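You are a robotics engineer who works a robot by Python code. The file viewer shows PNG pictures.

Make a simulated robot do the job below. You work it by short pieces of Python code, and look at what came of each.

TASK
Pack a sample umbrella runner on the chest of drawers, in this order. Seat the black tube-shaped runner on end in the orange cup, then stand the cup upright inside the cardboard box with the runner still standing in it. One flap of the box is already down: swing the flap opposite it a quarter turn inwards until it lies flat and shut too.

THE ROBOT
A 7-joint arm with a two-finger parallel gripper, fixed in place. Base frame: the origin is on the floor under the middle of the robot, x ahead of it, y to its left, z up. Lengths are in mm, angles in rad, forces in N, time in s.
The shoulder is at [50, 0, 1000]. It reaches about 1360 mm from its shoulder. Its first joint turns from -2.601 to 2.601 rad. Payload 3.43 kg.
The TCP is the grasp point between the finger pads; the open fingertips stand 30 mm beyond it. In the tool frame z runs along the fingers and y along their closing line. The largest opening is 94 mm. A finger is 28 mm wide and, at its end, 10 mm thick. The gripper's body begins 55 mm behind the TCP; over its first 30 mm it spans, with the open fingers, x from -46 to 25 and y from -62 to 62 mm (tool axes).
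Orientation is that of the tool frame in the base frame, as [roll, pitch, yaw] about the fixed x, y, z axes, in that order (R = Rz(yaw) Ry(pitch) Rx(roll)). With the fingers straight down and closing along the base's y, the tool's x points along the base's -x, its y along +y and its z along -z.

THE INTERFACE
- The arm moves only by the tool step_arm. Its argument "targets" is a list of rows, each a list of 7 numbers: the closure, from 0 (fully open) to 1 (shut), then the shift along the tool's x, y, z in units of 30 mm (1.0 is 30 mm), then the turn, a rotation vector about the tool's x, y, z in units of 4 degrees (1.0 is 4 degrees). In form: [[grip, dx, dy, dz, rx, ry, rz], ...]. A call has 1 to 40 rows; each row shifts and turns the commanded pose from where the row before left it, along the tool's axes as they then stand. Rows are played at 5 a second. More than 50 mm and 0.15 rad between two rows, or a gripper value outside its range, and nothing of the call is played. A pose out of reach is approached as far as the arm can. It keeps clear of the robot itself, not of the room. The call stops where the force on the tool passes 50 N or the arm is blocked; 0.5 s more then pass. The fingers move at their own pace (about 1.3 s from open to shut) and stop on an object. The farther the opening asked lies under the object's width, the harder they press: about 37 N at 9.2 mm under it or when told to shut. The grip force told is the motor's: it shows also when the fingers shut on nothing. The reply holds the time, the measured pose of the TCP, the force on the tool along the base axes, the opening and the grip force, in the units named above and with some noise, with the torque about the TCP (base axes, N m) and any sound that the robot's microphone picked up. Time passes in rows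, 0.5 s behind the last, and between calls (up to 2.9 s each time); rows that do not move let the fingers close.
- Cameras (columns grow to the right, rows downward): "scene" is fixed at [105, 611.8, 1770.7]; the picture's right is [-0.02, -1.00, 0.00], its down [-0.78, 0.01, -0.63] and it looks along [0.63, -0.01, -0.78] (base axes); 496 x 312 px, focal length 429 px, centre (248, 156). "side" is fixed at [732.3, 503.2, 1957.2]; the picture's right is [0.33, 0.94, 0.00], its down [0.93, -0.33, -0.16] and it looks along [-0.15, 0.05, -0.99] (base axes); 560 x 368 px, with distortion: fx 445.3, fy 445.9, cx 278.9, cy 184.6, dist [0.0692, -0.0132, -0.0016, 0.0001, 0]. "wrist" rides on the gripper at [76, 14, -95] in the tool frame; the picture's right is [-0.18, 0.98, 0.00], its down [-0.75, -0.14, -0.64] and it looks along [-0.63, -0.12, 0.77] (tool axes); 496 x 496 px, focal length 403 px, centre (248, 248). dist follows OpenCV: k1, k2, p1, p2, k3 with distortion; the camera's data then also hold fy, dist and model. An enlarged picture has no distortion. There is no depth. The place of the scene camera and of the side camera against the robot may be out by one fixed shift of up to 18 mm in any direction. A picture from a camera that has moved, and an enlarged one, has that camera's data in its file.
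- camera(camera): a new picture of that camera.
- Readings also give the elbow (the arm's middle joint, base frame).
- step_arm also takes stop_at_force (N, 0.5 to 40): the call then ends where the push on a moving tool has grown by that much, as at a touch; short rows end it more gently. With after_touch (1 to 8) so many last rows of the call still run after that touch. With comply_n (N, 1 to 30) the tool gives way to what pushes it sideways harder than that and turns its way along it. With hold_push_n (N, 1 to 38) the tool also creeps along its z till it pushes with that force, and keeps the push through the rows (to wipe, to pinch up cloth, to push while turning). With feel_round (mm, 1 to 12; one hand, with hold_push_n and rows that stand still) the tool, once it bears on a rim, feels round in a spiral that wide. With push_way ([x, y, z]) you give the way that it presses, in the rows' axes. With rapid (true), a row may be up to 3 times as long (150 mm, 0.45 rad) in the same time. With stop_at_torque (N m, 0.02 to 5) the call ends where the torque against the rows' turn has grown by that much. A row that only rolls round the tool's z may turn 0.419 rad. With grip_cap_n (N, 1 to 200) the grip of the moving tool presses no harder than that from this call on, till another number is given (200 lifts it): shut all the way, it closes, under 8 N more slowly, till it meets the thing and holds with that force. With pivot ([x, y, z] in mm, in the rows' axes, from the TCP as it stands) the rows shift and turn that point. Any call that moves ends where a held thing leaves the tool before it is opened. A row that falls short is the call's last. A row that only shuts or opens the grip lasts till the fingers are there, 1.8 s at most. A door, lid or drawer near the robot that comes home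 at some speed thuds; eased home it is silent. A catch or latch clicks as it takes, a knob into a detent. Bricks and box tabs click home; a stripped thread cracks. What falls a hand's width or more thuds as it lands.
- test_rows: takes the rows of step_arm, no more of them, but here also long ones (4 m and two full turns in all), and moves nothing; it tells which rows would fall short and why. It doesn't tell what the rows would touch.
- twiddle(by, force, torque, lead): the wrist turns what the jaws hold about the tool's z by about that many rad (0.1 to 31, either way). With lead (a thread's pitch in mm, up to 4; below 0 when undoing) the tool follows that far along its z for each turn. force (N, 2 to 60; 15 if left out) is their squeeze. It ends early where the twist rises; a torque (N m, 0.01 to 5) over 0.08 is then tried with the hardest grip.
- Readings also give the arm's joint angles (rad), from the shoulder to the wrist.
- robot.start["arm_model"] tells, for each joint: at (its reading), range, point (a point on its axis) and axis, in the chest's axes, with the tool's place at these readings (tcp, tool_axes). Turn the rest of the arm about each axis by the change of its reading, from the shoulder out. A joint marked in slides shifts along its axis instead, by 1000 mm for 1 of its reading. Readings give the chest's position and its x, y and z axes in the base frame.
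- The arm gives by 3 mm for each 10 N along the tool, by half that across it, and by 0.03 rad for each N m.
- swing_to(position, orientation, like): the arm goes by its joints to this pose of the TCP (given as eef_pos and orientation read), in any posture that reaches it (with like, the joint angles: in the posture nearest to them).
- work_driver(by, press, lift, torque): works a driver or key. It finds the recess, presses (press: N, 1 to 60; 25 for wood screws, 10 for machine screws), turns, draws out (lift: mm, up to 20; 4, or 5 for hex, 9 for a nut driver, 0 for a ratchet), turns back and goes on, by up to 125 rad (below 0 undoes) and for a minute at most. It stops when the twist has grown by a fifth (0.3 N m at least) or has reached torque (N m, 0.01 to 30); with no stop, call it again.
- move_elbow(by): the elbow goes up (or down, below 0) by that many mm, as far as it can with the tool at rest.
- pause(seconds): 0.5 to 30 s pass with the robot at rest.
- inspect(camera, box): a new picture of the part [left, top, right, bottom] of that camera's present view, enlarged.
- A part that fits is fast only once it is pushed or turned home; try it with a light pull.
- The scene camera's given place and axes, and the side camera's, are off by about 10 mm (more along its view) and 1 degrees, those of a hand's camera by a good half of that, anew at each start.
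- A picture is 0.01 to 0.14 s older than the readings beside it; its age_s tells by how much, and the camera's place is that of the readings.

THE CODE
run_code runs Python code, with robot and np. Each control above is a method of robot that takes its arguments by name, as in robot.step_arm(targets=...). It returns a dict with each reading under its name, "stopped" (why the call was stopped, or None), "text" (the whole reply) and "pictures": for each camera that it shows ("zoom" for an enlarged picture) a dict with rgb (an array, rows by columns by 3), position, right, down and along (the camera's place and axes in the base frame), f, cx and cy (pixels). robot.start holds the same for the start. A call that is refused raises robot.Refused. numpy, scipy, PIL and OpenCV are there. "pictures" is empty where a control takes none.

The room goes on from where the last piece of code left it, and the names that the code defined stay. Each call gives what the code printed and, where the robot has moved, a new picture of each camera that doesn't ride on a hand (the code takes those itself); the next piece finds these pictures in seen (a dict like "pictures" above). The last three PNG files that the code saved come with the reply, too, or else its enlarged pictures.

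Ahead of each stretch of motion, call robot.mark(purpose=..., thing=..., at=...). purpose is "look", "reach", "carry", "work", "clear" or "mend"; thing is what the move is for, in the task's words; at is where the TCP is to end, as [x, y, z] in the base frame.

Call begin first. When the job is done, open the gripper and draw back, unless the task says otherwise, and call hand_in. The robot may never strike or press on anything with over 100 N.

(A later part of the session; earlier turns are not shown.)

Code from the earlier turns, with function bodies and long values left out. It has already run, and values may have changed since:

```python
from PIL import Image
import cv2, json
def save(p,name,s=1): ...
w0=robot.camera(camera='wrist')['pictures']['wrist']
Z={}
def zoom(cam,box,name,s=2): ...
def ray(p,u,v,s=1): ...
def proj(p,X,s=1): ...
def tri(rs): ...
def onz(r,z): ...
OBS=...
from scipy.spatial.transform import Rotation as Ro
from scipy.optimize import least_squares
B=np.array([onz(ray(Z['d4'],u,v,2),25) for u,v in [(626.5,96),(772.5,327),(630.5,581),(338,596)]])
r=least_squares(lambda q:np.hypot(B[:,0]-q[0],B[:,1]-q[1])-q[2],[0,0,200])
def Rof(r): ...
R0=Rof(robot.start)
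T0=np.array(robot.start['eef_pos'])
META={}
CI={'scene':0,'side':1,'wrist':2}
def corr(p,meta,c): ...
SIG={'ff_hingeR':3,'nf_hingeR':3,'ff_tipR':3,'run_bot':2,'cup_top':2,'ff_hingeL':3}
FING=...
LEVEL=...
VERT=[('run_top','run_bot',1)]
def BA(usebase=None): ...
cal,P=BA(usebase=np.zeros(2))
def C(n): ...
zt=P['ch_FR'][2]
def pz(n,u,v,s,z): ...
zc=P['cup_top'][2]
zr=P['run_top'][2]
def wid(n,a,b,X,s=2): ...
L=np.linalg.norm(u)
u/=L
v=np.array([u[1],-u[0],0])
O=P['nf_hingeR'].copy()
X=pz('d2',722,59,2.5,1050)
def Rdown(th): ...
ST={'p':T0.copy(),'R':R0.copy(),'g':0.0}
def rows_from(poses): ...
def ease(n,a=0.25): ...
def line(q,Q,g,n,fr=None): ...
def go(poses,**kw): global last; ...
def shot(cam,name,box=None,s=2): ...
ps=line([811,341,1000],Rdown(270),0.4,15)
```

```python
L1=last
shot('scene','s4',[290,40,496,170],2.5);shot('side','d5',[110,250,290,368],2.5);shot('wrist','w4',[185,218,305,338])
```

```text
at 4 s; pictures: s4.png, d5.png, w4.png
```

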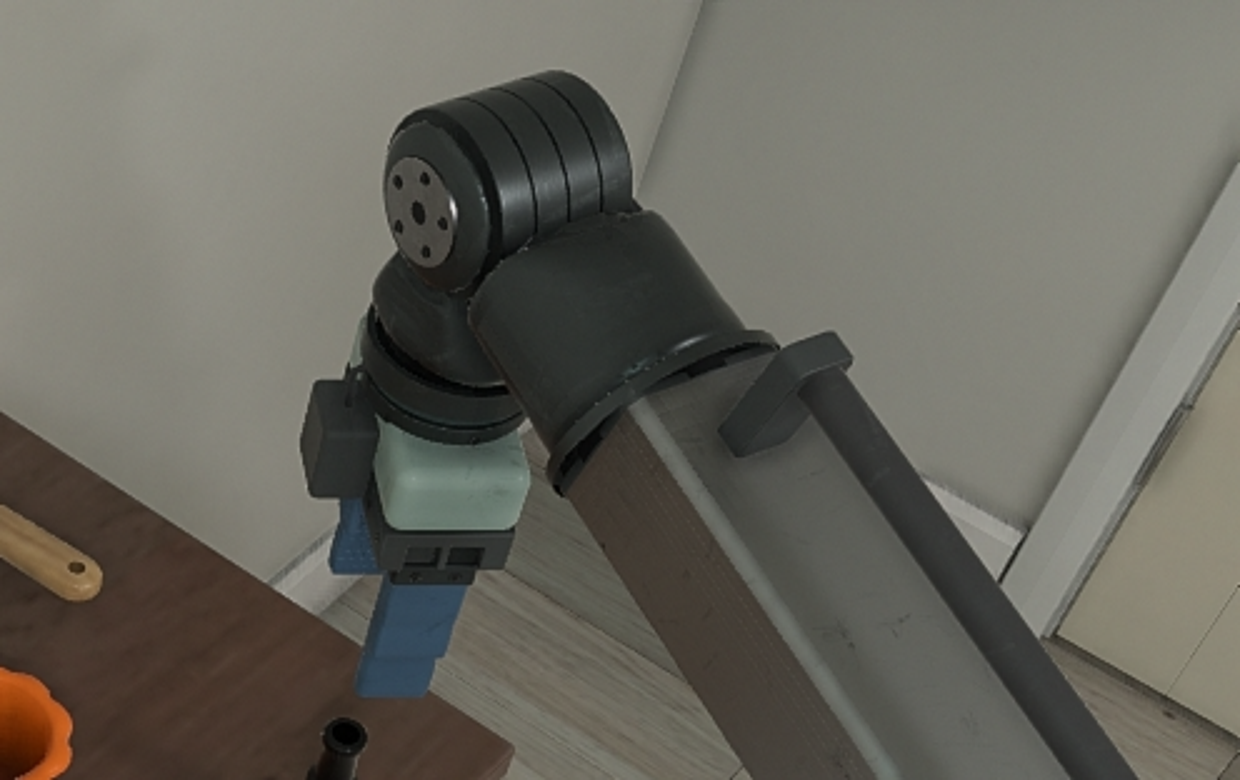

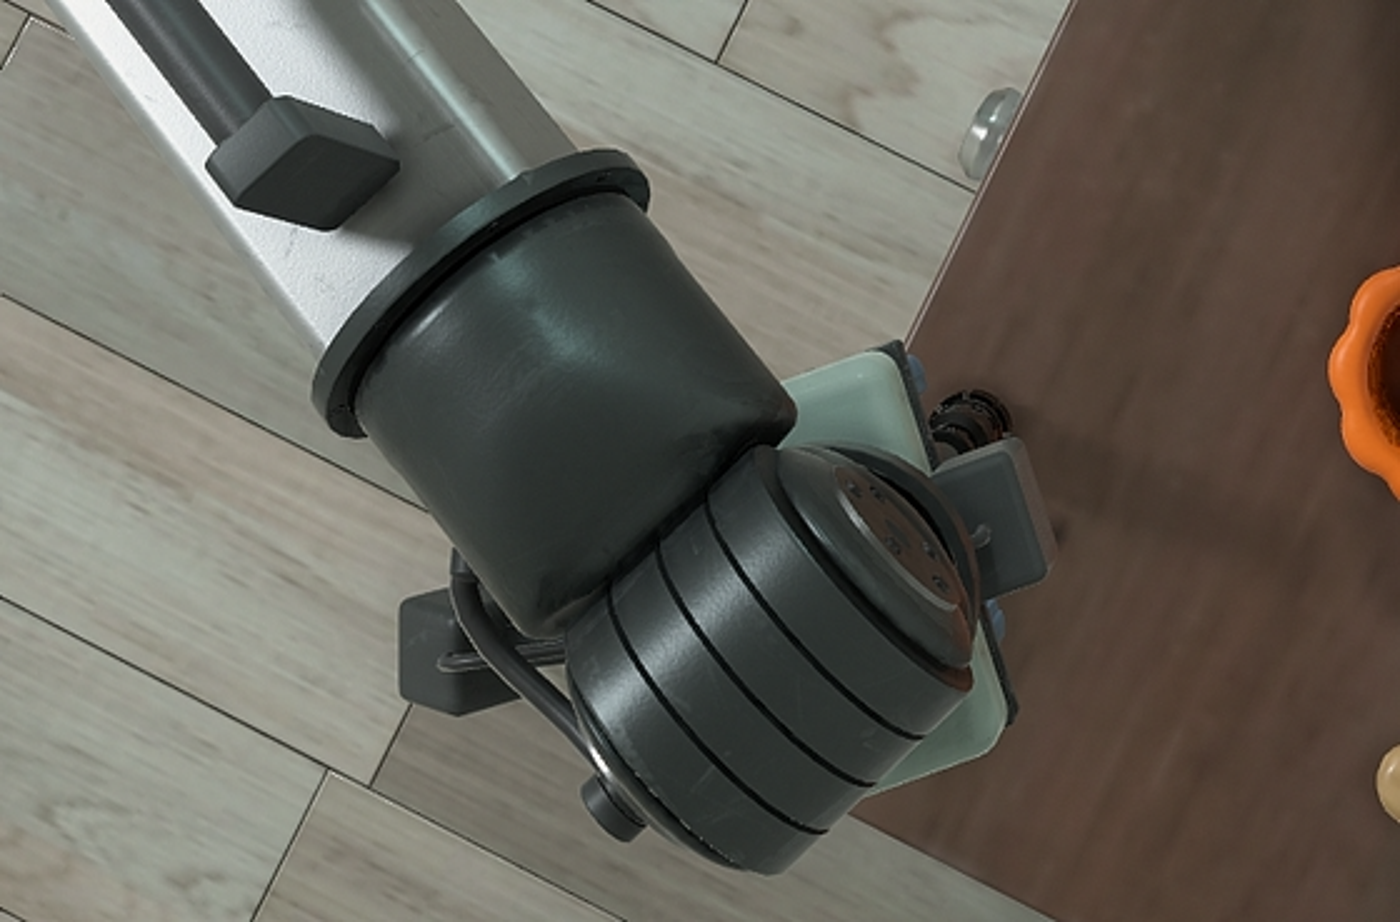

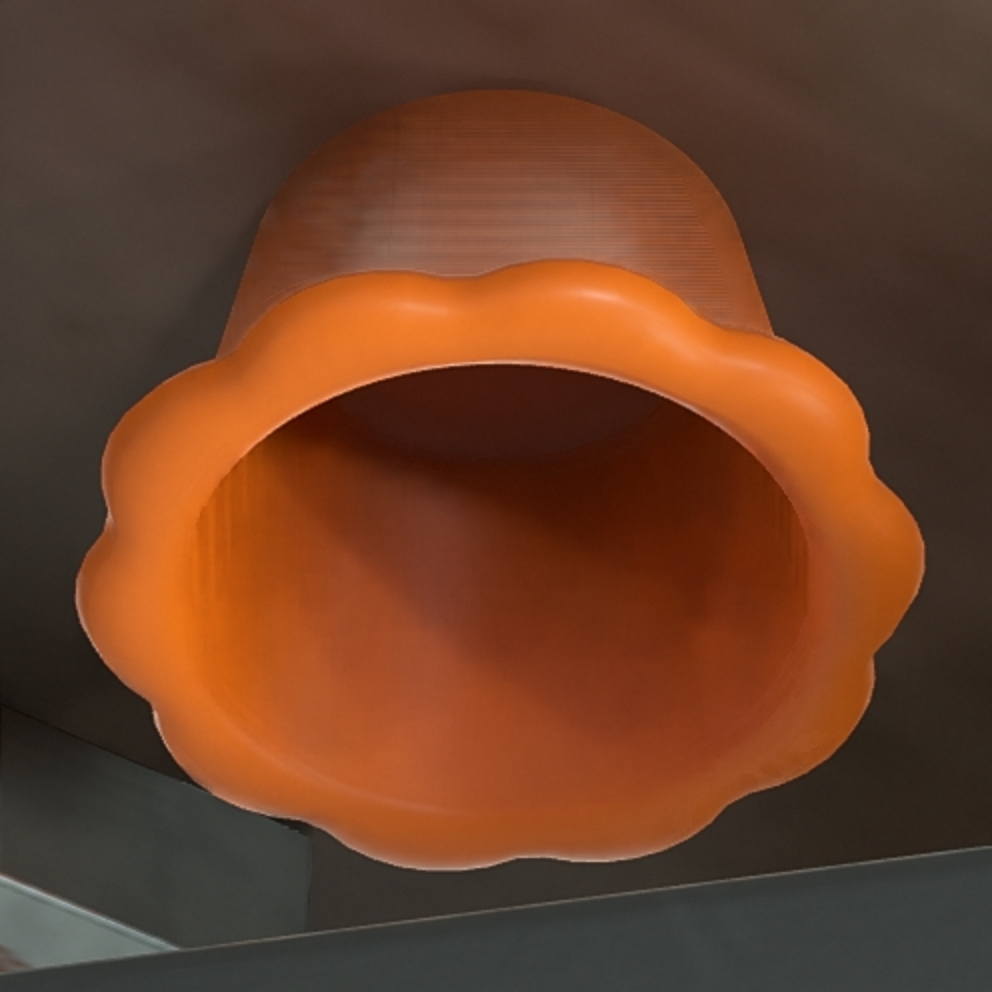

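```python
R1=Rof(L1);T1=np.array(L1['eef_pos'])
OBS['run_top'].append(('w3',496.5,239,2))
OBS['run_bot'].append(('w3',494.5,137,2))
OBS['knot']=[('s1',713,329,2),('d1',265,560,2),('w3',391,201,2)];SIG['knot']=1.5
LEVEL.append(('knot','ch_FR',1))
h=L1['opening']/2
FING+=[('w3',627,281,2,1,1,R1,T1,h),('w3',297,340,2,1,-1,R1,T1,h),('w3',343,459,2,-1,-1,R1,T1,h)]
cal,P=BA(usebase=np.zeros(2))
S=np.array([49.6,-0.4,1000.]);W=T1+[0,0,200];a=(W-S)/np.linalg.norm(W-S);b=np.cross([0,0,1],a);b/=np.linalg.norm(b);c=np.cross(a,b)
from PIL import ImageDraw
def draw(n,polys,s,out):
    im=Image.fromarray(np.asarray(Z[n]['rgb']).astype(np.uint8));im=im.resize((int(im.width*s),int(im.height*s)),Image.BICUBIC);d=ImageDraw.Draw(im)
    for pl,col in polys:
        q=proj(C(n),np.array(pl),s)
        if len(q)==1: d.ellipse([q[0,0]-2,q[0,1]-2,q[0,0]+2,q[0,1]+2],fill=col)
        else: d.line([tuple(x) for x in q],fill=col,width=1)
    im.save(out)
def circ(o,e1,e2,r): return [o+r*(np.cos(t)*np.array(e1)+np.sin(t)*np.array(e2)) for t in np.linspace(0,2*np.pi,60)]
pol=[(circ(W-a*100,b,c,52),'red'),(circ(W-a*92,b,c,45),'yellow'),(circ(W-a*30,b,c,45),'yellow'),([W+b*45],'red'),([W+b*50],'red'),([W+b*40],'red')]
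for i in(-1,1):
    for j in(-1,1): pol.append(([W-a*100+i*b*36+j*c*36,W-a*300+i*b*36+j*c*36],'cyan'))
draw('s4',pol,2.5,'a.png');draw('d5',pol,2.5,'b.png')
```

```text
res ff_hingeR s2 [-3.2 -0.7]
  res ff_hingeR d2 [-3.   0.6]
  res nf_hingeR s2 [-1.3  1.6]
  res nf_hingeR d2 [-0.8  1.6]
  fing w1 [ 1.8 -1.3]
  fing w2 [ 0.8 -1.8]
  fing w2 [ 0.5 -1.7]
  fing s3 [ 0.1 -0. ]
  fing s3 [-0.2  0.2]
  fing s3 [-0.1 -0.3]
  fing w3 [-1.3  2.1]
  fing w3 [-0.5  1.9]
  fing w3 [-0.6  1.8]
cost 37.00504085394769
[[  0.6  -3.6  -2.    0.4  -0.1  -0.7]
 [-11.1  -4.7   2.4  -0.4  -0.4   0.1]
 [  3.    2.7  -2.8   0.7   0.5   0.2]] [13.5  0.8 30.3]
run_top [805.8 341.1 902. ] [0.7 0.8 2.5]
run_bot [805.9 340.9 814. ] [0.9 1.  3.4]
cup_top [837.9 494.9 865.5] [2.5 2.  5.2]
ch_FR [869.7 234.2 813.3] [1.2 1.1 3.2]
ch_BL [ 621.4 1123.4  813. ] [4.3 6.1 3.2]
hole [948.2 440.6 853.7] [1.5 1.5 3.4]
nf_tipR [ 628.7  513.  1057.6] [2.4 2.  3.2]
nf_tipL [ 433.5  764.2 1057.8] [4.1 3.5 3.2]
rf_tipN [ 655.2  516.5 1053.7] [2.3 1.9 2.7]
rf_tipF [ 835.1  661.  1053.3] [2.2 2.5 2.7]
lf_tipF [ 615.2  935.9 1053.1] [3.7 4.4 3.3]
ff_hingeL [631.4 925.4 937.9] [4.2 5.1 6.5]
ff_hingeR [835.7 674.7 931.5] [3.8 3.6 6.8]
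ff_tipR [739.5 600.  931.7] [3.5 3.  6.8]
nf_hingeL [443.3 775.7 931.2] [3.9 3.6 3.6]
nf_hingeR [643.3 520.  931.6] [3.1 2.8 4. ]
stone1 [989.4 523.  838.9] [1.9 2.  3.4]
stone2 [964.5 498.4 838.7] [1.7 1.8 3.4]
knot [845.5 355.2 813.4] [1.  1.1 3.2]
base [-3.8  0.5 25. ]
at 4 s; pictures: a.png, b.png
```

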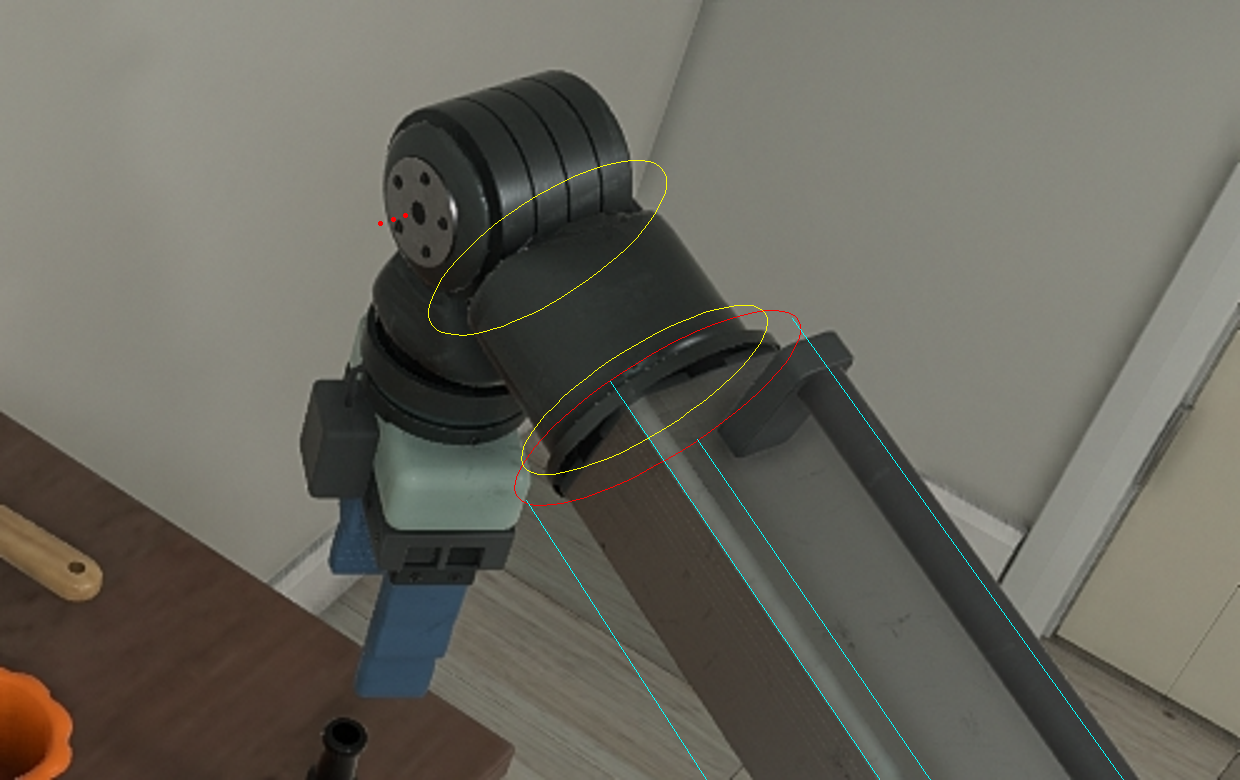

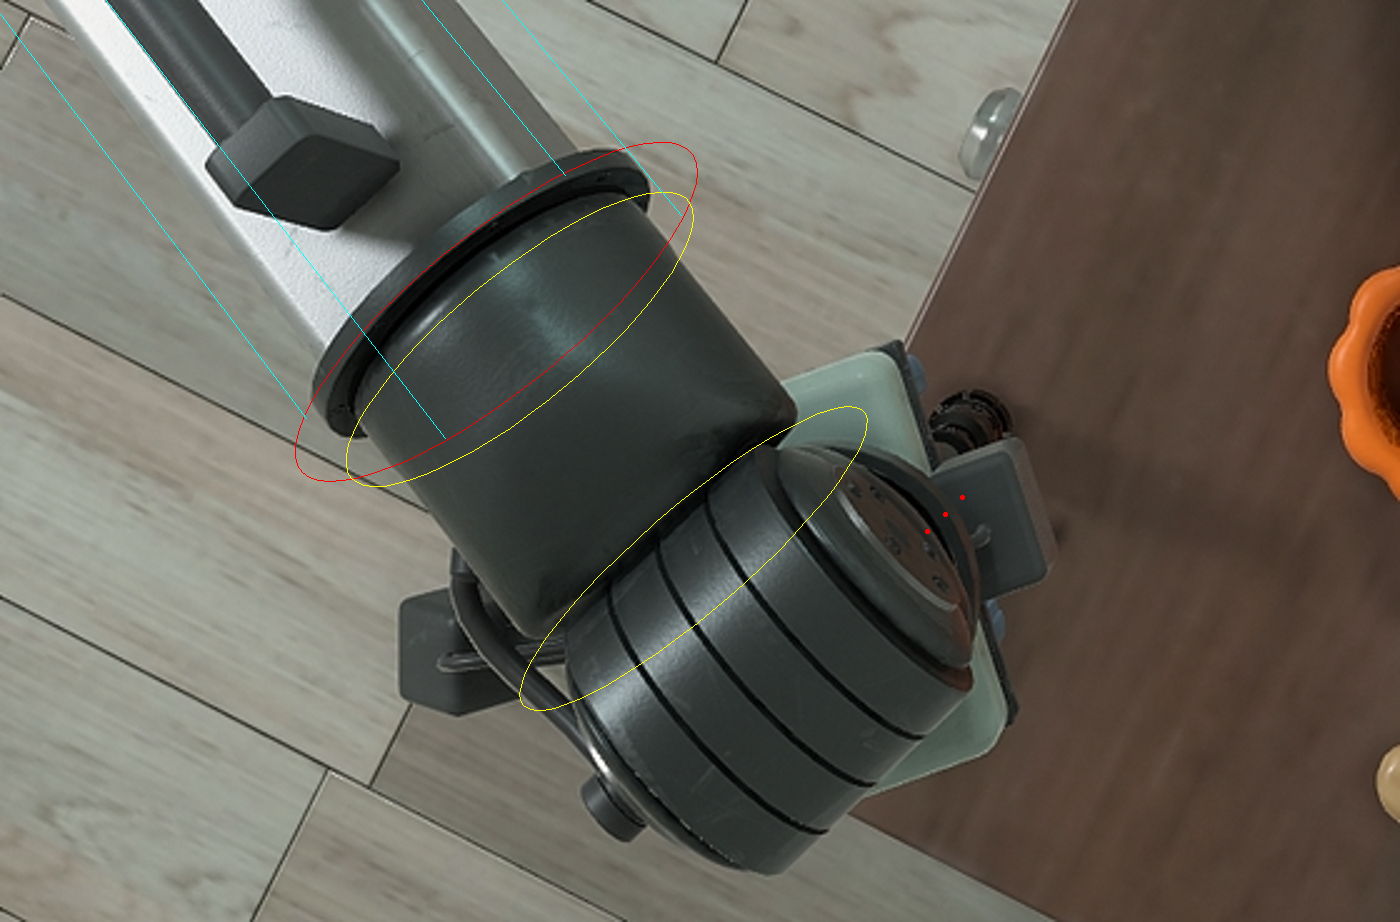

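```python
np.set_printoptions(precision=3)
for n in('w0','w1','w3','w4'):
    _,R,T=META[n];p=Z[n];print(n,T,R.T@(p['position']-T),R.T@p['right'],R.T@p['along'])
    
for n,u,v,s,sx,sy,R,T,h in FING:
    if n[0]=='w':
        o,d=ray(Z[n],u,v,s);o=R.T@(o-T);d=R.T@d;print(n,sx,sy,h,o+d*(30-o[2])/d[2])
np.set_printoptions(precision=1)
shot('wrist','w5',[130,30,370,270])
```

```text
w0 [ 924.3  347.4 1187. ] [ 74.82   12.542 -94.505] [-0.183  0.983  0.   ] [-0.631 -0.118  0.766]
w1 [ 924.3  347.4 1187. ] [ 74.82   12.542 -94.505] [-0.183  0.983  0.   ] [-0.631 -0.118  0.766]
w3 [ 811.4  341.3 1000. ] [ 77.498  15.506 -94.864] [-0.187  0.982  0.   ] [-0.628 -0.12   0.769]
w4 [ 811.4  341.3 1000. ] [ 77.498  15.506 -94.864] [-0.187  0.982  0.   ] [-0.628 -0.12   0.769]
w1 1 1 47 [13.838 40.902 30.   ]
w2 1 -1 47 [ 12.968 -52.143  30.   ]
w2 -1 -1 47 [-13.794 -52.123  30.   ]
w3 1 1 28.4 [16.672 25.895 30.   ]
w3 1 -1 28.4 [ 16.447 -31.264  30.   ]
w3 -1 -1 28.4 [ -9.868 -31.342  30.   ]
at 4 s; pictures: w5.png
```

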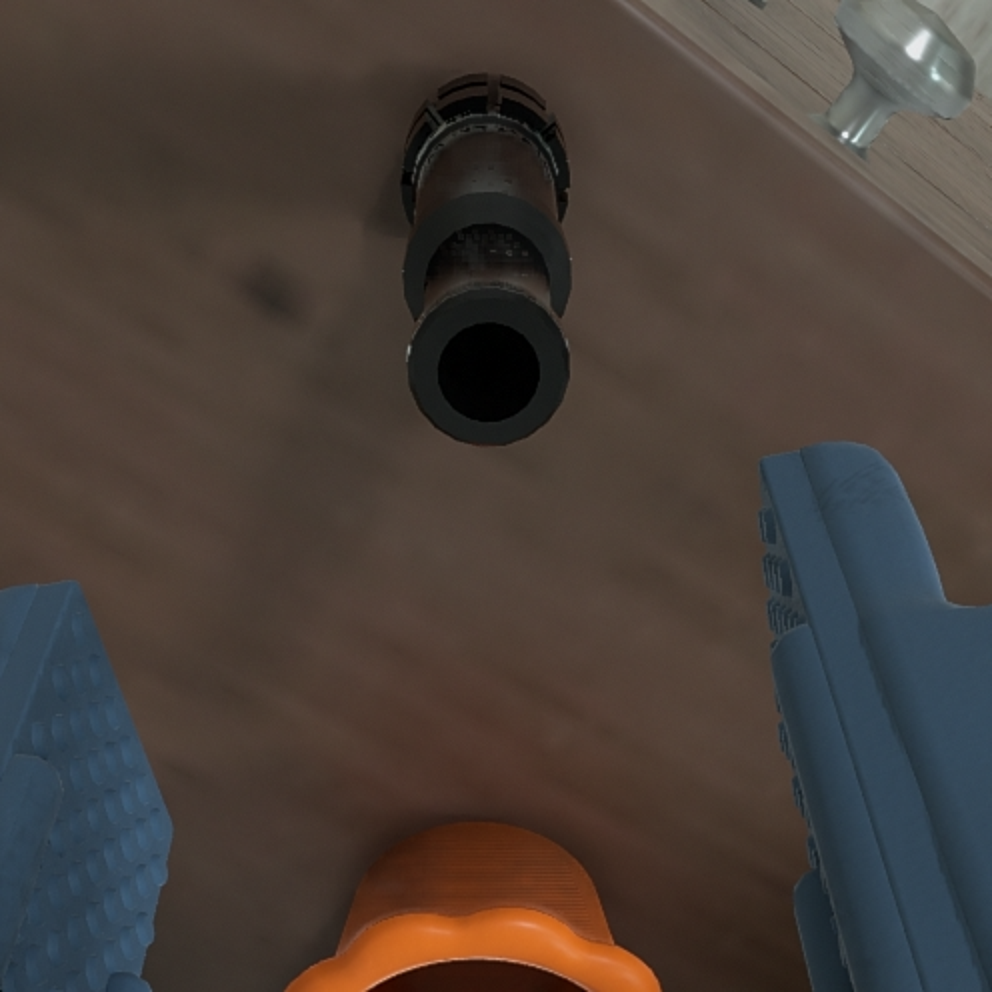

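```python
Aw=R0.T@np.stack([w0['right'],w0['down'],w0['along']],1);cw=np.array([76,14,-95.])
def corr(p,meta,c):
    k=CI[meta[0]];dp=c[6*k:6*k+3];dr=c[6*k+3:6*k+6]
    if k==2: A=meta[1]@Aw;pos=meta[2]+meta[1]@cw
    else: A=np.stack([p['right'],p['down'],p['along']],1);pos=p['position']
    U,_,Vt=np.linalg.svd(A);A=U@Vt
    A2=A@Ro.from_rotvec(np.radians(dr)).as_matrix()
    q=dict(p);q['position']=pos+A@dp;q['right'],q['down'],q['along']=A2.T
    return q
OBS['run_top'][-1]=('w5',489,372,2)
OBS['run_bot'][-1]=('w5',486,158,2)
FING[-3:]=[('w5',759,457,2,1,1,R1,T1,28.4),('w5',77,580,2,1,-1,R1,T1,28.4),('w5',173,825,2,-1,-1,R1,T1,28.4)]
OBS['wcap']=[('s4',418.5,212,2.5),('d5',893,543,2.5)]
cal,P=BA(usebase=np.zeros(2))
print('wcap in arm axes',(P['wcap']-W)@a,(P['wcap']-W)@b,(P['wcap']-W)@c)
print('top dia wrist',wid('w5',(407,367),(570,367),P['run_top']),'scene',wid('s1',(809,235),(890,245),P['run_top']),'side',wid('d1',(56,456),(150,456),P['run_top']))
```

```text
res ff_hingeR s2 [-3.1 -0.6]
  res ff_hingeR d2 [-2.9  0.6]
  res nf_hingeR s2 [-1.3  1.6]
  res nf_hingeR d2 [-0.8  1.6]
  fing w1 [0.1 0.2]
  fing w2 [-0.  -0.1]
  fing w2 [-0.2 -0.2]
  fing s3 [-0.   0.1]
  fing s3 [-0.   0.1]
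  fing s3 [-0.1 -0.3]
  fing w5 [-0.1  0.1]
  fing w5 [ 0.2 -0.1]
  fing w5 [0.2 0.2]
cost 10.384544325194218
[[ 0.7  1.2  5.4  0.8 -0.  -0.6]
 [-8.1  0.3  8.1 -0.3 -0.6  0.1]
 [ 3.   1.9 -2.5  0.5  0.4  0.4]] [13.5  0.6 30.2]
run_top [806.8 342.4 904.9] [0.7 0.8 2.3]
run_bot [806.8 342.2 818.7] [0.9 1.  3.2]
cup_top [838.5 494.7 869.6] [2.4 2.  5.1]
ch_FR [869.6 236.4 818.2] [1.2 1.1 3. ]
ch_BL [ 624.4 1117.   818. ] [4.1 5.8 3. ]
hole [946.9 441.  859.6] [1.4 1.4 3.3]
nf_tipR [ 631.4  512.9 1056.3] [2.3 1.9 3.1]
nf_tipL [ 437.4  762.9 1056.6] [3.9 3.4 3.1]
rf_tipN [ 657.6  516.3 1053.5] [2.2 1.9 2.6]
rf_tipF [ 836.7  659.7 1053.4] [2.1 2.4 2.5]
lf_tipF [ 618.4  933.  1052.6] [3.6 4.2 3.2]
ff_hingeL [634.3 921.9 939.8] [4.1 5.  6.4]
ff_hingeR [836.6 672.9 934.5] [3.7 3.6 6.6]
ff_tipR [741.3 599.  933.8] [3.4 2.9 6.7]
nf_hingeL [447.3 773.8 932.4] [3.7 3.5 3.5]
nf_hingeR [645.7 519.9 932.8] [3.1 2.8 3.9]
stone1 [987.9 522.3 845.1] [1.7 2.  3.2]
stone2 [963.3 498.  844.8] [1.6 1.8 3.2]
knot [845.9 356.4 818.4] [1.  1.1 3. ]
wcap [ 797.   372.3 1199.2] [2.1 1.4 2.6]
base [-3.5  0.5 25. ]
wcap in arm axes -0.5849847707817916 34.169907277282405 -0.69983076409086
top dia wrist 19.400176032642676 scene 19.679451262908387 side 19.065797498605644
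at 4 s; pictures: none, as the robot has not moved
```

```python
robot.mark(purpose='reach',thing='black tube-shaped runner',at=[806.8,342.3,908])
go(line([806.6,342.2,908],Rdown(270),0.56,7));L2=last
shot('wrist','w6');shot('scene','s5',[290,120,400,192])
print(proj(C('w6'),P['run_top'],2),proj(C('w6'),P['run_bot'],2),proj(C('w6'),P['knot'],2))
```

```text
time: 5.2
eef_pos: [808.2, 342.0, 908.9]
orientation: [3.14, 0.0, -1.572]
force: [0.3, -0.6, -0.4]
wrist_torque: [-0.01, -0.02, 0.01]
opening: 41.9
gripper_force: 0.0
joint angles: [-0.424, 1.7, 0.143, 0.194, 0.0, -1.7, -1.145]
elbow: [715.6, 301.2, 1093.8]
joints allow a turn about the tool's z of: [4.014, -1.745]
chest position: [-0.4, -0.4, 1000.0]
chest axes: [[1.0, 0.0, 0.0], [0.0, 1.0, 0.0], [0.0, 0.0, 1.0]]
cmd-meas [-1.6  0.2 -0.9] [-0.1 -0.   0.1]
[481.6 464.6] [482.4 247.9] [344.6 327.4]
at 5 s; pictures: scene, side, w6.png, s5.png
```

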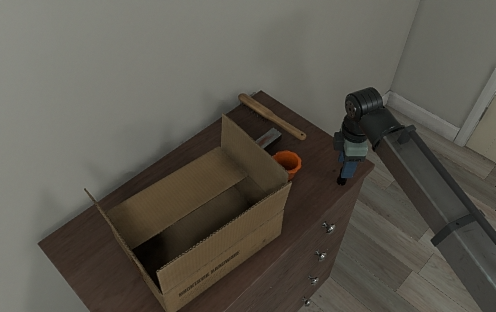

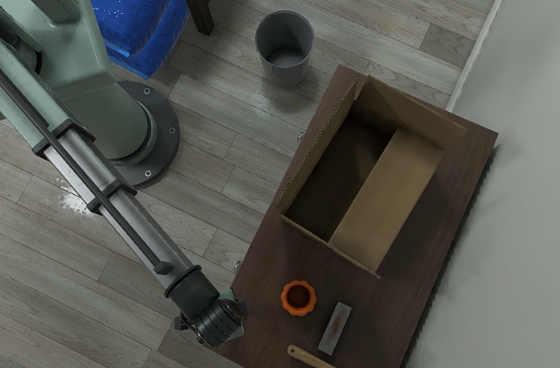

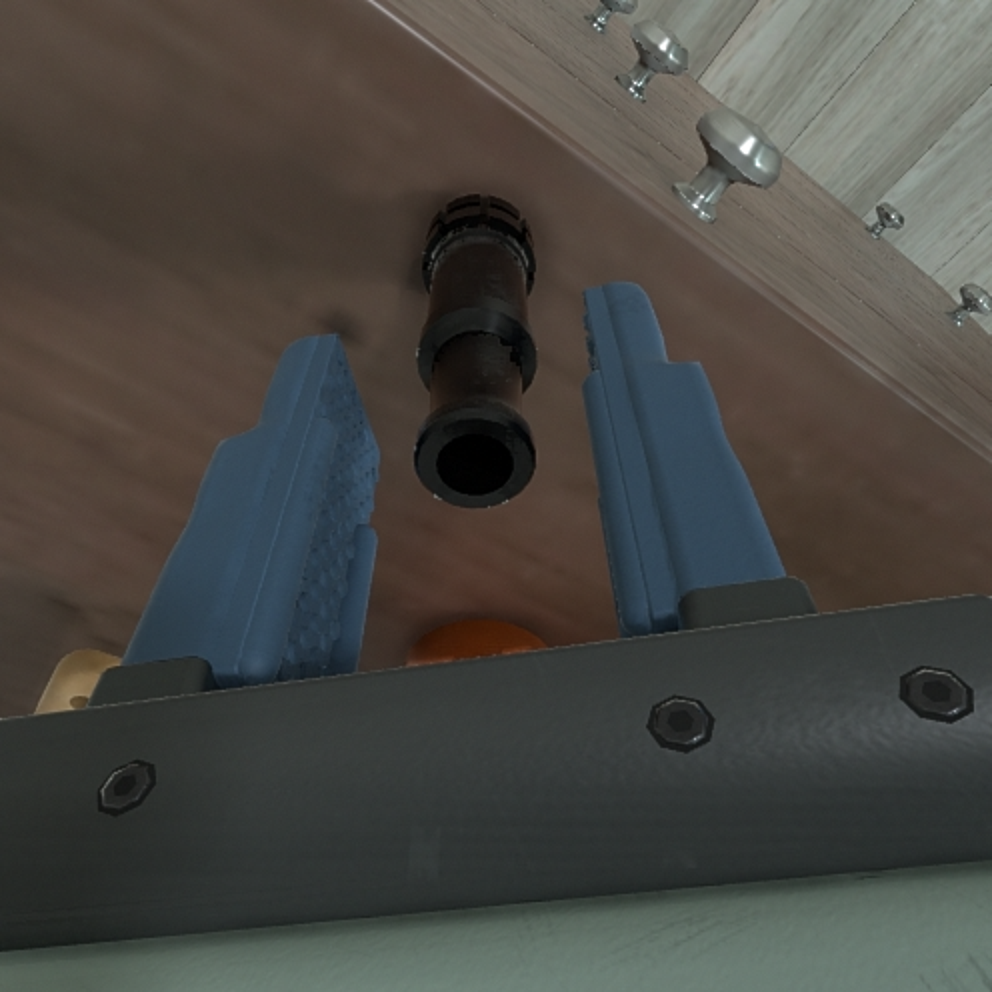

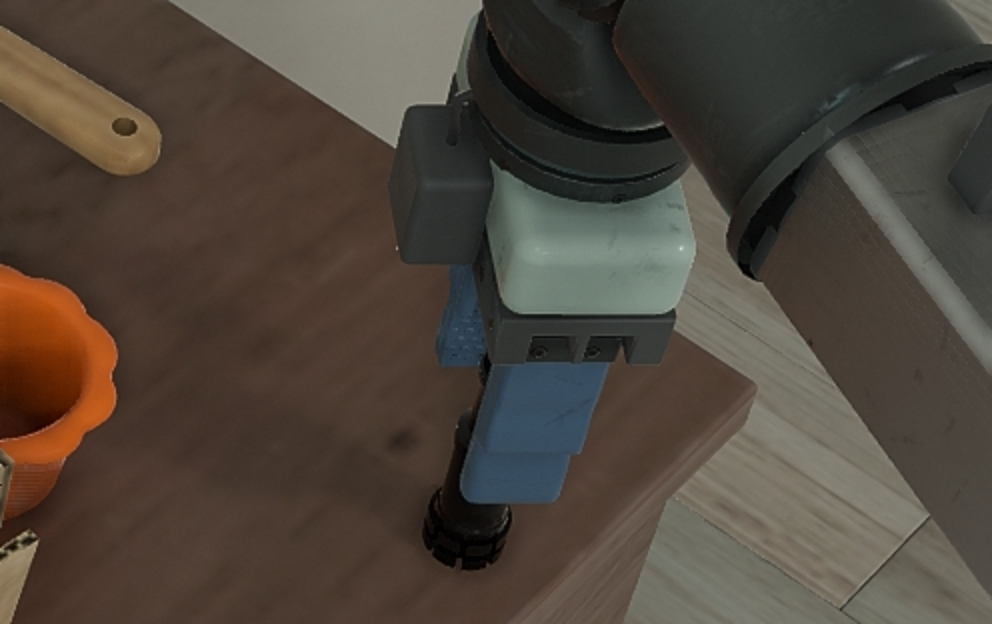

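```python
META['w6']=('wrist',Rdown(270),ST['p'].copy())
go([(ST['p'],ST['R'],1.0)],grip_cap_n=15)
shot('wrist','w7')
im=np.asarray(Z['d1']['rgb']).astype(float);m=((im[...,0]-im[...,2])>80).astype(np.uint8)
cn=max(cv2.findContours(m,cv2.RETR_EXTERNAL,cv2.CHAIN_APPROX_NONE)[0],key=len)[:,0]
Q=np.array([pz('d1',x+.5,y+.5,1,867) for x,y in cn]);cc=Q.mean(0);rr=np.hypot(*(Q-cc)[:,:2].T);an=np.arctan2(Q[:,1]-cc[1],Q[:,0]-cc[0])
f10=np.mean((rr-rr.mean())*np.exp(1j*10*an));print(cc,rr.min(),rr.max(),'peak az',np.degrees(np.angle(f10))/10)
for t in range(80,140,4):
    d=np.array([np.cos(np.radians(t)),np.sin(np.radians(t)),0]);print(t-90,round(np.ptp(Q@d),1),end='; ')
```

```text
time: 7.2
eef_pos: [808.2, 342.1, 909.1]
orientation: [3.14, 0.0, -1.572]
force: [-0.1, 0.4, 0.1]
mean force: [0.14, 0.06, 0.09]
wrist_torque: [0.01, 0.01, 0.02]
opening: 17.8
gripper_force: 12.3
joint angles: [-0.424, 1.7, 0.143, 0.194, 0.0, -1.7, -1.145]
elbow: [717.4, 302.2, 1094.6]
joints allow a turn about the tool's z of: [4.014, -1.745]
chest position: [-0.4, -0.4, 1000.0]
chest axes: [[1.0, 0.0, 0.0], [0.0, 1.0, 0.0], [0.0, 0.0, 1.0]]
cmd-meas [-1.6  0.1 -1.1] [-0.1 -0.   0.1]
[838.5 494.7 867. ] 38.23312343107886 41.66548646298083 peak az -6.1483825233546785
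-10 81.3; -6 80.3; -2 81.2; 2 82.0; 6 82.4; 10 82.7; 14 82.7; 18 82.6; 22 82.1; 26 81.2; 30 80.5; 34 81.4; 38 82.2; 42 82.7; 46 82.9;
at 7 s; pictures: scene, side, w7.png
```

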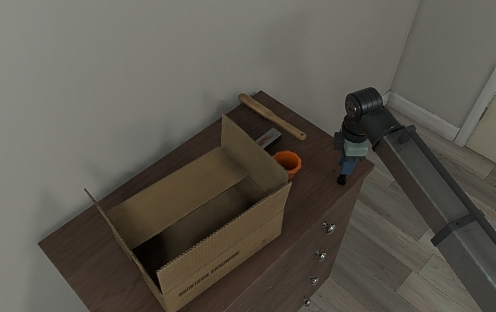

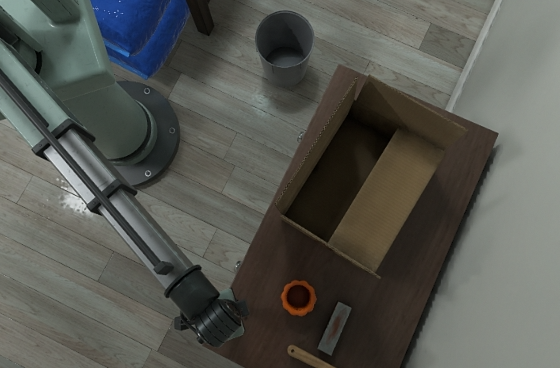

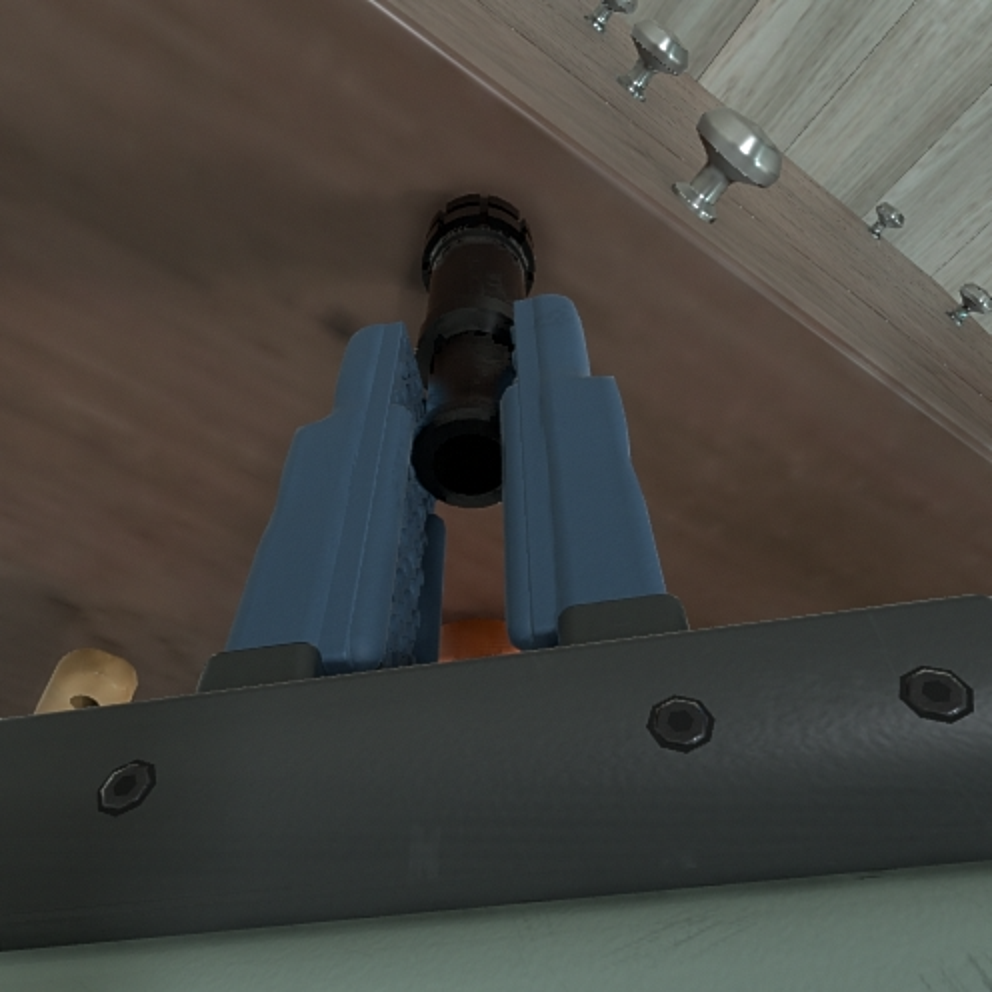

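```python
def curve(pts,rad):
    pts=[np.asarray(p,float) for p in pts];out=[pts[0]]
    for i in range(1,len(pts)-1):
        a_,b_,c_=pts[i-1],pts[i],pts[i+1];r=rad[i-1] if hasattr(rad,'__len__') else rad
        l1=np.linalg.norm(a_-b_);l2=np.linalg.norm(c_-b_)
        p0=b_+(a_-b_)/l1*min(r,l1*(1 if i==1 else .5));p2=b_+(c_-b_)/l2*min(r,l2*(1 if i==len(pts)-2 else .5))
        out+=[(1-t)**2*p0+2*t*(1-t)*b_+t*t*p2 for t in np.linspace(0,1,30)]
    out.append(pts[-1]);out=np.array(out);s=np.r_[0,np.cumsum(np.linalg.norm(np.diff(out,axis=0),axis=1))]
    return lambda f:np.array([np.interp(f*s[-1],s,out[:,k]) for k in range(3)]),s[-1]
def sm(s,w):
    t=np.clip((s-w[0])/(w[1]-w[0]),0,1);return 0.5*t+0.5*t*t*(3-2*t)
def path(pts,rad,Q,g,n,rw=(0,1),gw=(0,1)):
    f,L=curve([ST['p']]+list(pts),rad);R=ST['R'];rv=Ro.from_matrix(R.T@Q).as_rotvec();g0=ST['g']
    return [(f(s),R@Ro.from_rotvec(rv*sm(s,rw)).as_matrix(),g0+(g-g0)*sm(s,gw)) for s in ease(n)]
def chk(ps):
    r=np.array(rows_from(ps));print('max step',np.linalg.norm(r[:,1:4],axis=1).max()*30,'max turn',np.radians(np.linalg.norm(r[:,4:],axis=1).max()*4),robot.test_rows(targets=r.tolist())['text'])
ps=path([[806.6,342.2,990],[838.5,494.7,995],[838.5,494.7,972]],[65,22],Rdown(354),1.0,18,rw=(0.05,0.98));chk(ps)
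robot.mark(purpose='carry',thing='black tube-shaped runner',at=[838.5,494.7,911])
go(ps);L3=last
shot('wrist','w8');shot('scene','s6',[250,110,350,185])
META['w8']=('wrist',ST['R'],(ST['p']+last['eef_pos'])/2)
ex,ey=np.eye(3)[:2]
draw('w8',[(circ(np.array([838.5,494.7,867]),ex,ey,41.5),'cyan'),(circ(np.array([838.5,494.7,821]),ex,ey,25),'cyan'),(circ(META['w8'][2]-[0,0,90],ex,ey,14.4),'yellow')],2,'w8.png')
```

```text
max step 15.929526905758106 max turn 0.13696243268425728 every row is in reach
time: 11.3
eef_pos: [838.2, 495.4, 972.7]
orientation: [3.14, 0.0, -0.103]
force: [-0.3, 0.5, -0.6]
wrist_torque: [0.0, -0.02, -0.05]
opening: 17.8
gripper_force: 11.9
joint angles: [-0.56, 1.754, 0.199, 0.246, 0.0, -1.754, -2.478]
elbow: [755.5, 444.9, 1153.8]
joints allow a turn about the tool's z of: [5.411, -0.524]
chest position: [-0.4, -0.4, 1000.0]
chest axes: [[1.0, 0.0, 0.0], [0.0, 1.0, 0.0], [0.0, 0.0, 1.0]]
cmd-meas [ 0.3 -0.7 -0.7] [-0.1  0.  -0.1]
at 11 s; pictures: scene, side, s6.png, w8.png
```

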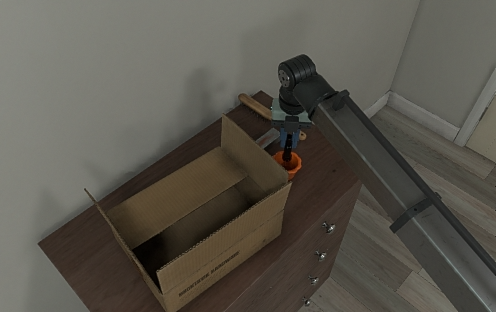

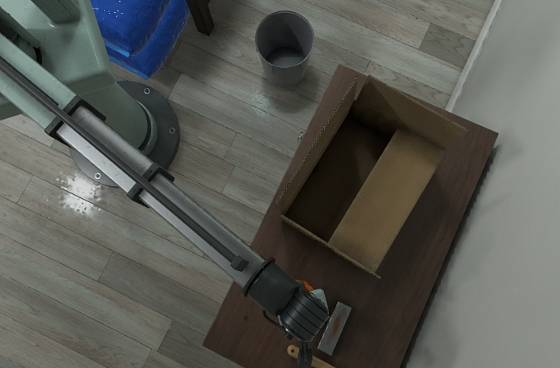

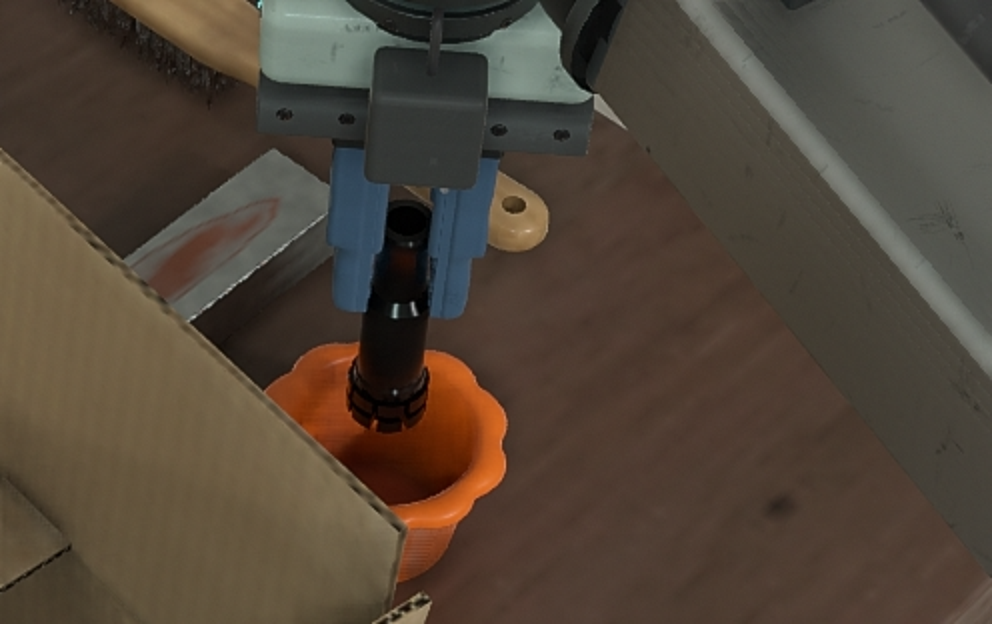

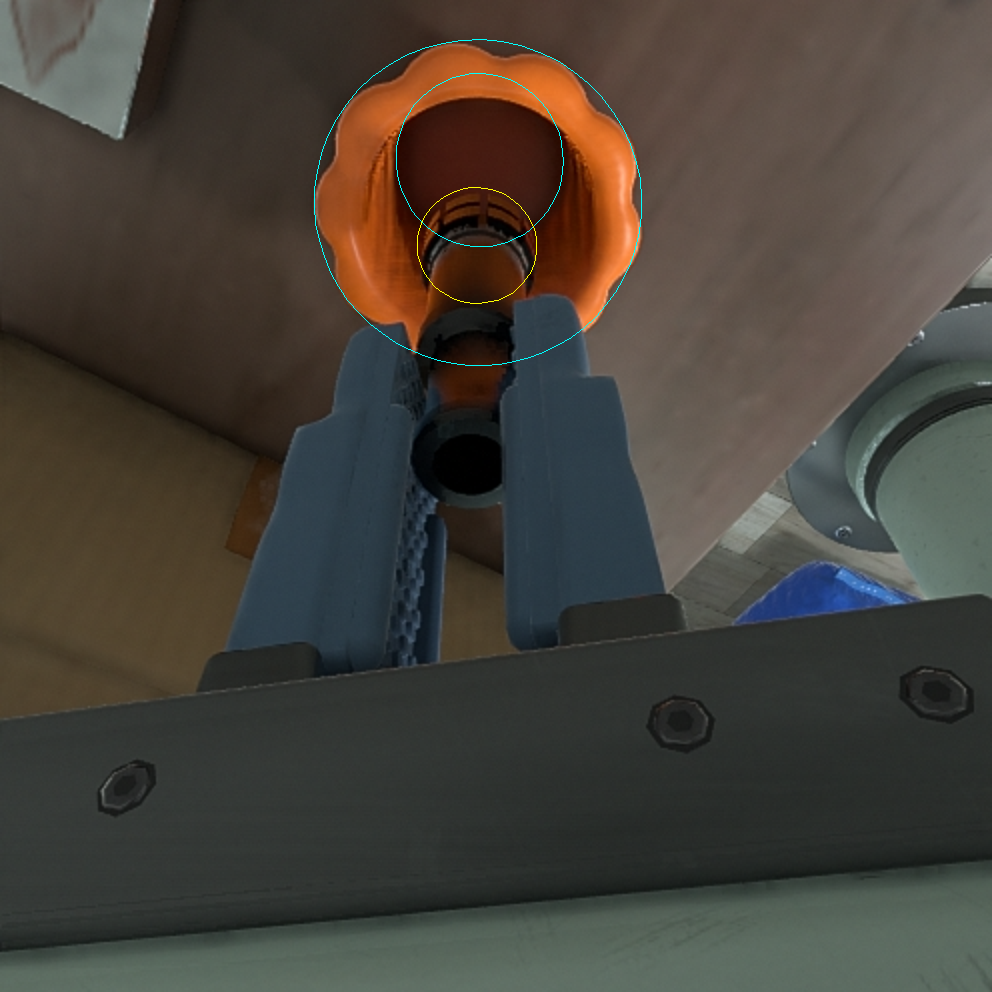

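```python
go(line([838.0,494.5,917],ST['R'],1.0,6))
p0=ST['p'].copy()
go([(p0-[0,0,1.0*i],ST['R'],1.0) for i in range(1,11)],stop_at_force=2.5)
shot('wrist','w9');shot('scene','s7',[250,120,350,190])
```

```text
time: 12.8
eef_pos: [838.4, 495.2, 918.9]
orientation: [3.14, 0.0, -0.103]
force: [0.0, 0.4, -1.1]
wrist_torque: [0.03, -0.03, 0.0]
opening: 17.8
gripper_force: 12.1
joint angles: [-0.562, 1.698, 0.195, 0.243, 0.0, -1.698, -2.478]
elbow: [753.1, 443.0, 1106.0]
joints allow a turn about the tool's z of: [5.411, -0.524]
chest position: [-0.4, -0.4, 1000.0]
chest axes: [[1.0, 0.0, 0.0], [0.0, 1.0, 0.0], [0.0, 0.0, 1.0]]
cmd-meas [-0.4 -0.7 -1.9] [-0.1  0.  -0.1]
time: 14.6
eef_pos: [837.6, 494.8, 912.2]
orientation: [3.14, 0.0, -0.103]
force: [-0.6, -0.5, 0.5]
wrist_torque: [-0.02, 0.03, -0.01]
opening: 17.8
gripper_force: 12.1
joint angles: [-0.56, 1.691, 0.195, 0.243, 0.0, -1.691, -2.478]
elbow: [754.3, 440.8, 1100.5]
joints allow a turn about the tool's z of: [5.411, -0.524]
chest position: [-0.4, -0.4, 1000.0]
chest axes: [[1.0, 0.0, 0.0], [0.0, 1.0, 0.0], [0.0, 0.0, 1.0]]
stopped in row 7: the force on the tool changed by as much as was asked; the commanded pose now lies on the row's line, as far along as the tool got
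STOPPED stopped in row 7: the force on the tool changed by as much as was asked; the commanded pose now lies on the row's line, as far along as the tool got
cmd-meas [0. 0. 0.] [0. 0. 0.]
at 15 s; pictures: scene, side, w9.png, s7.png
```

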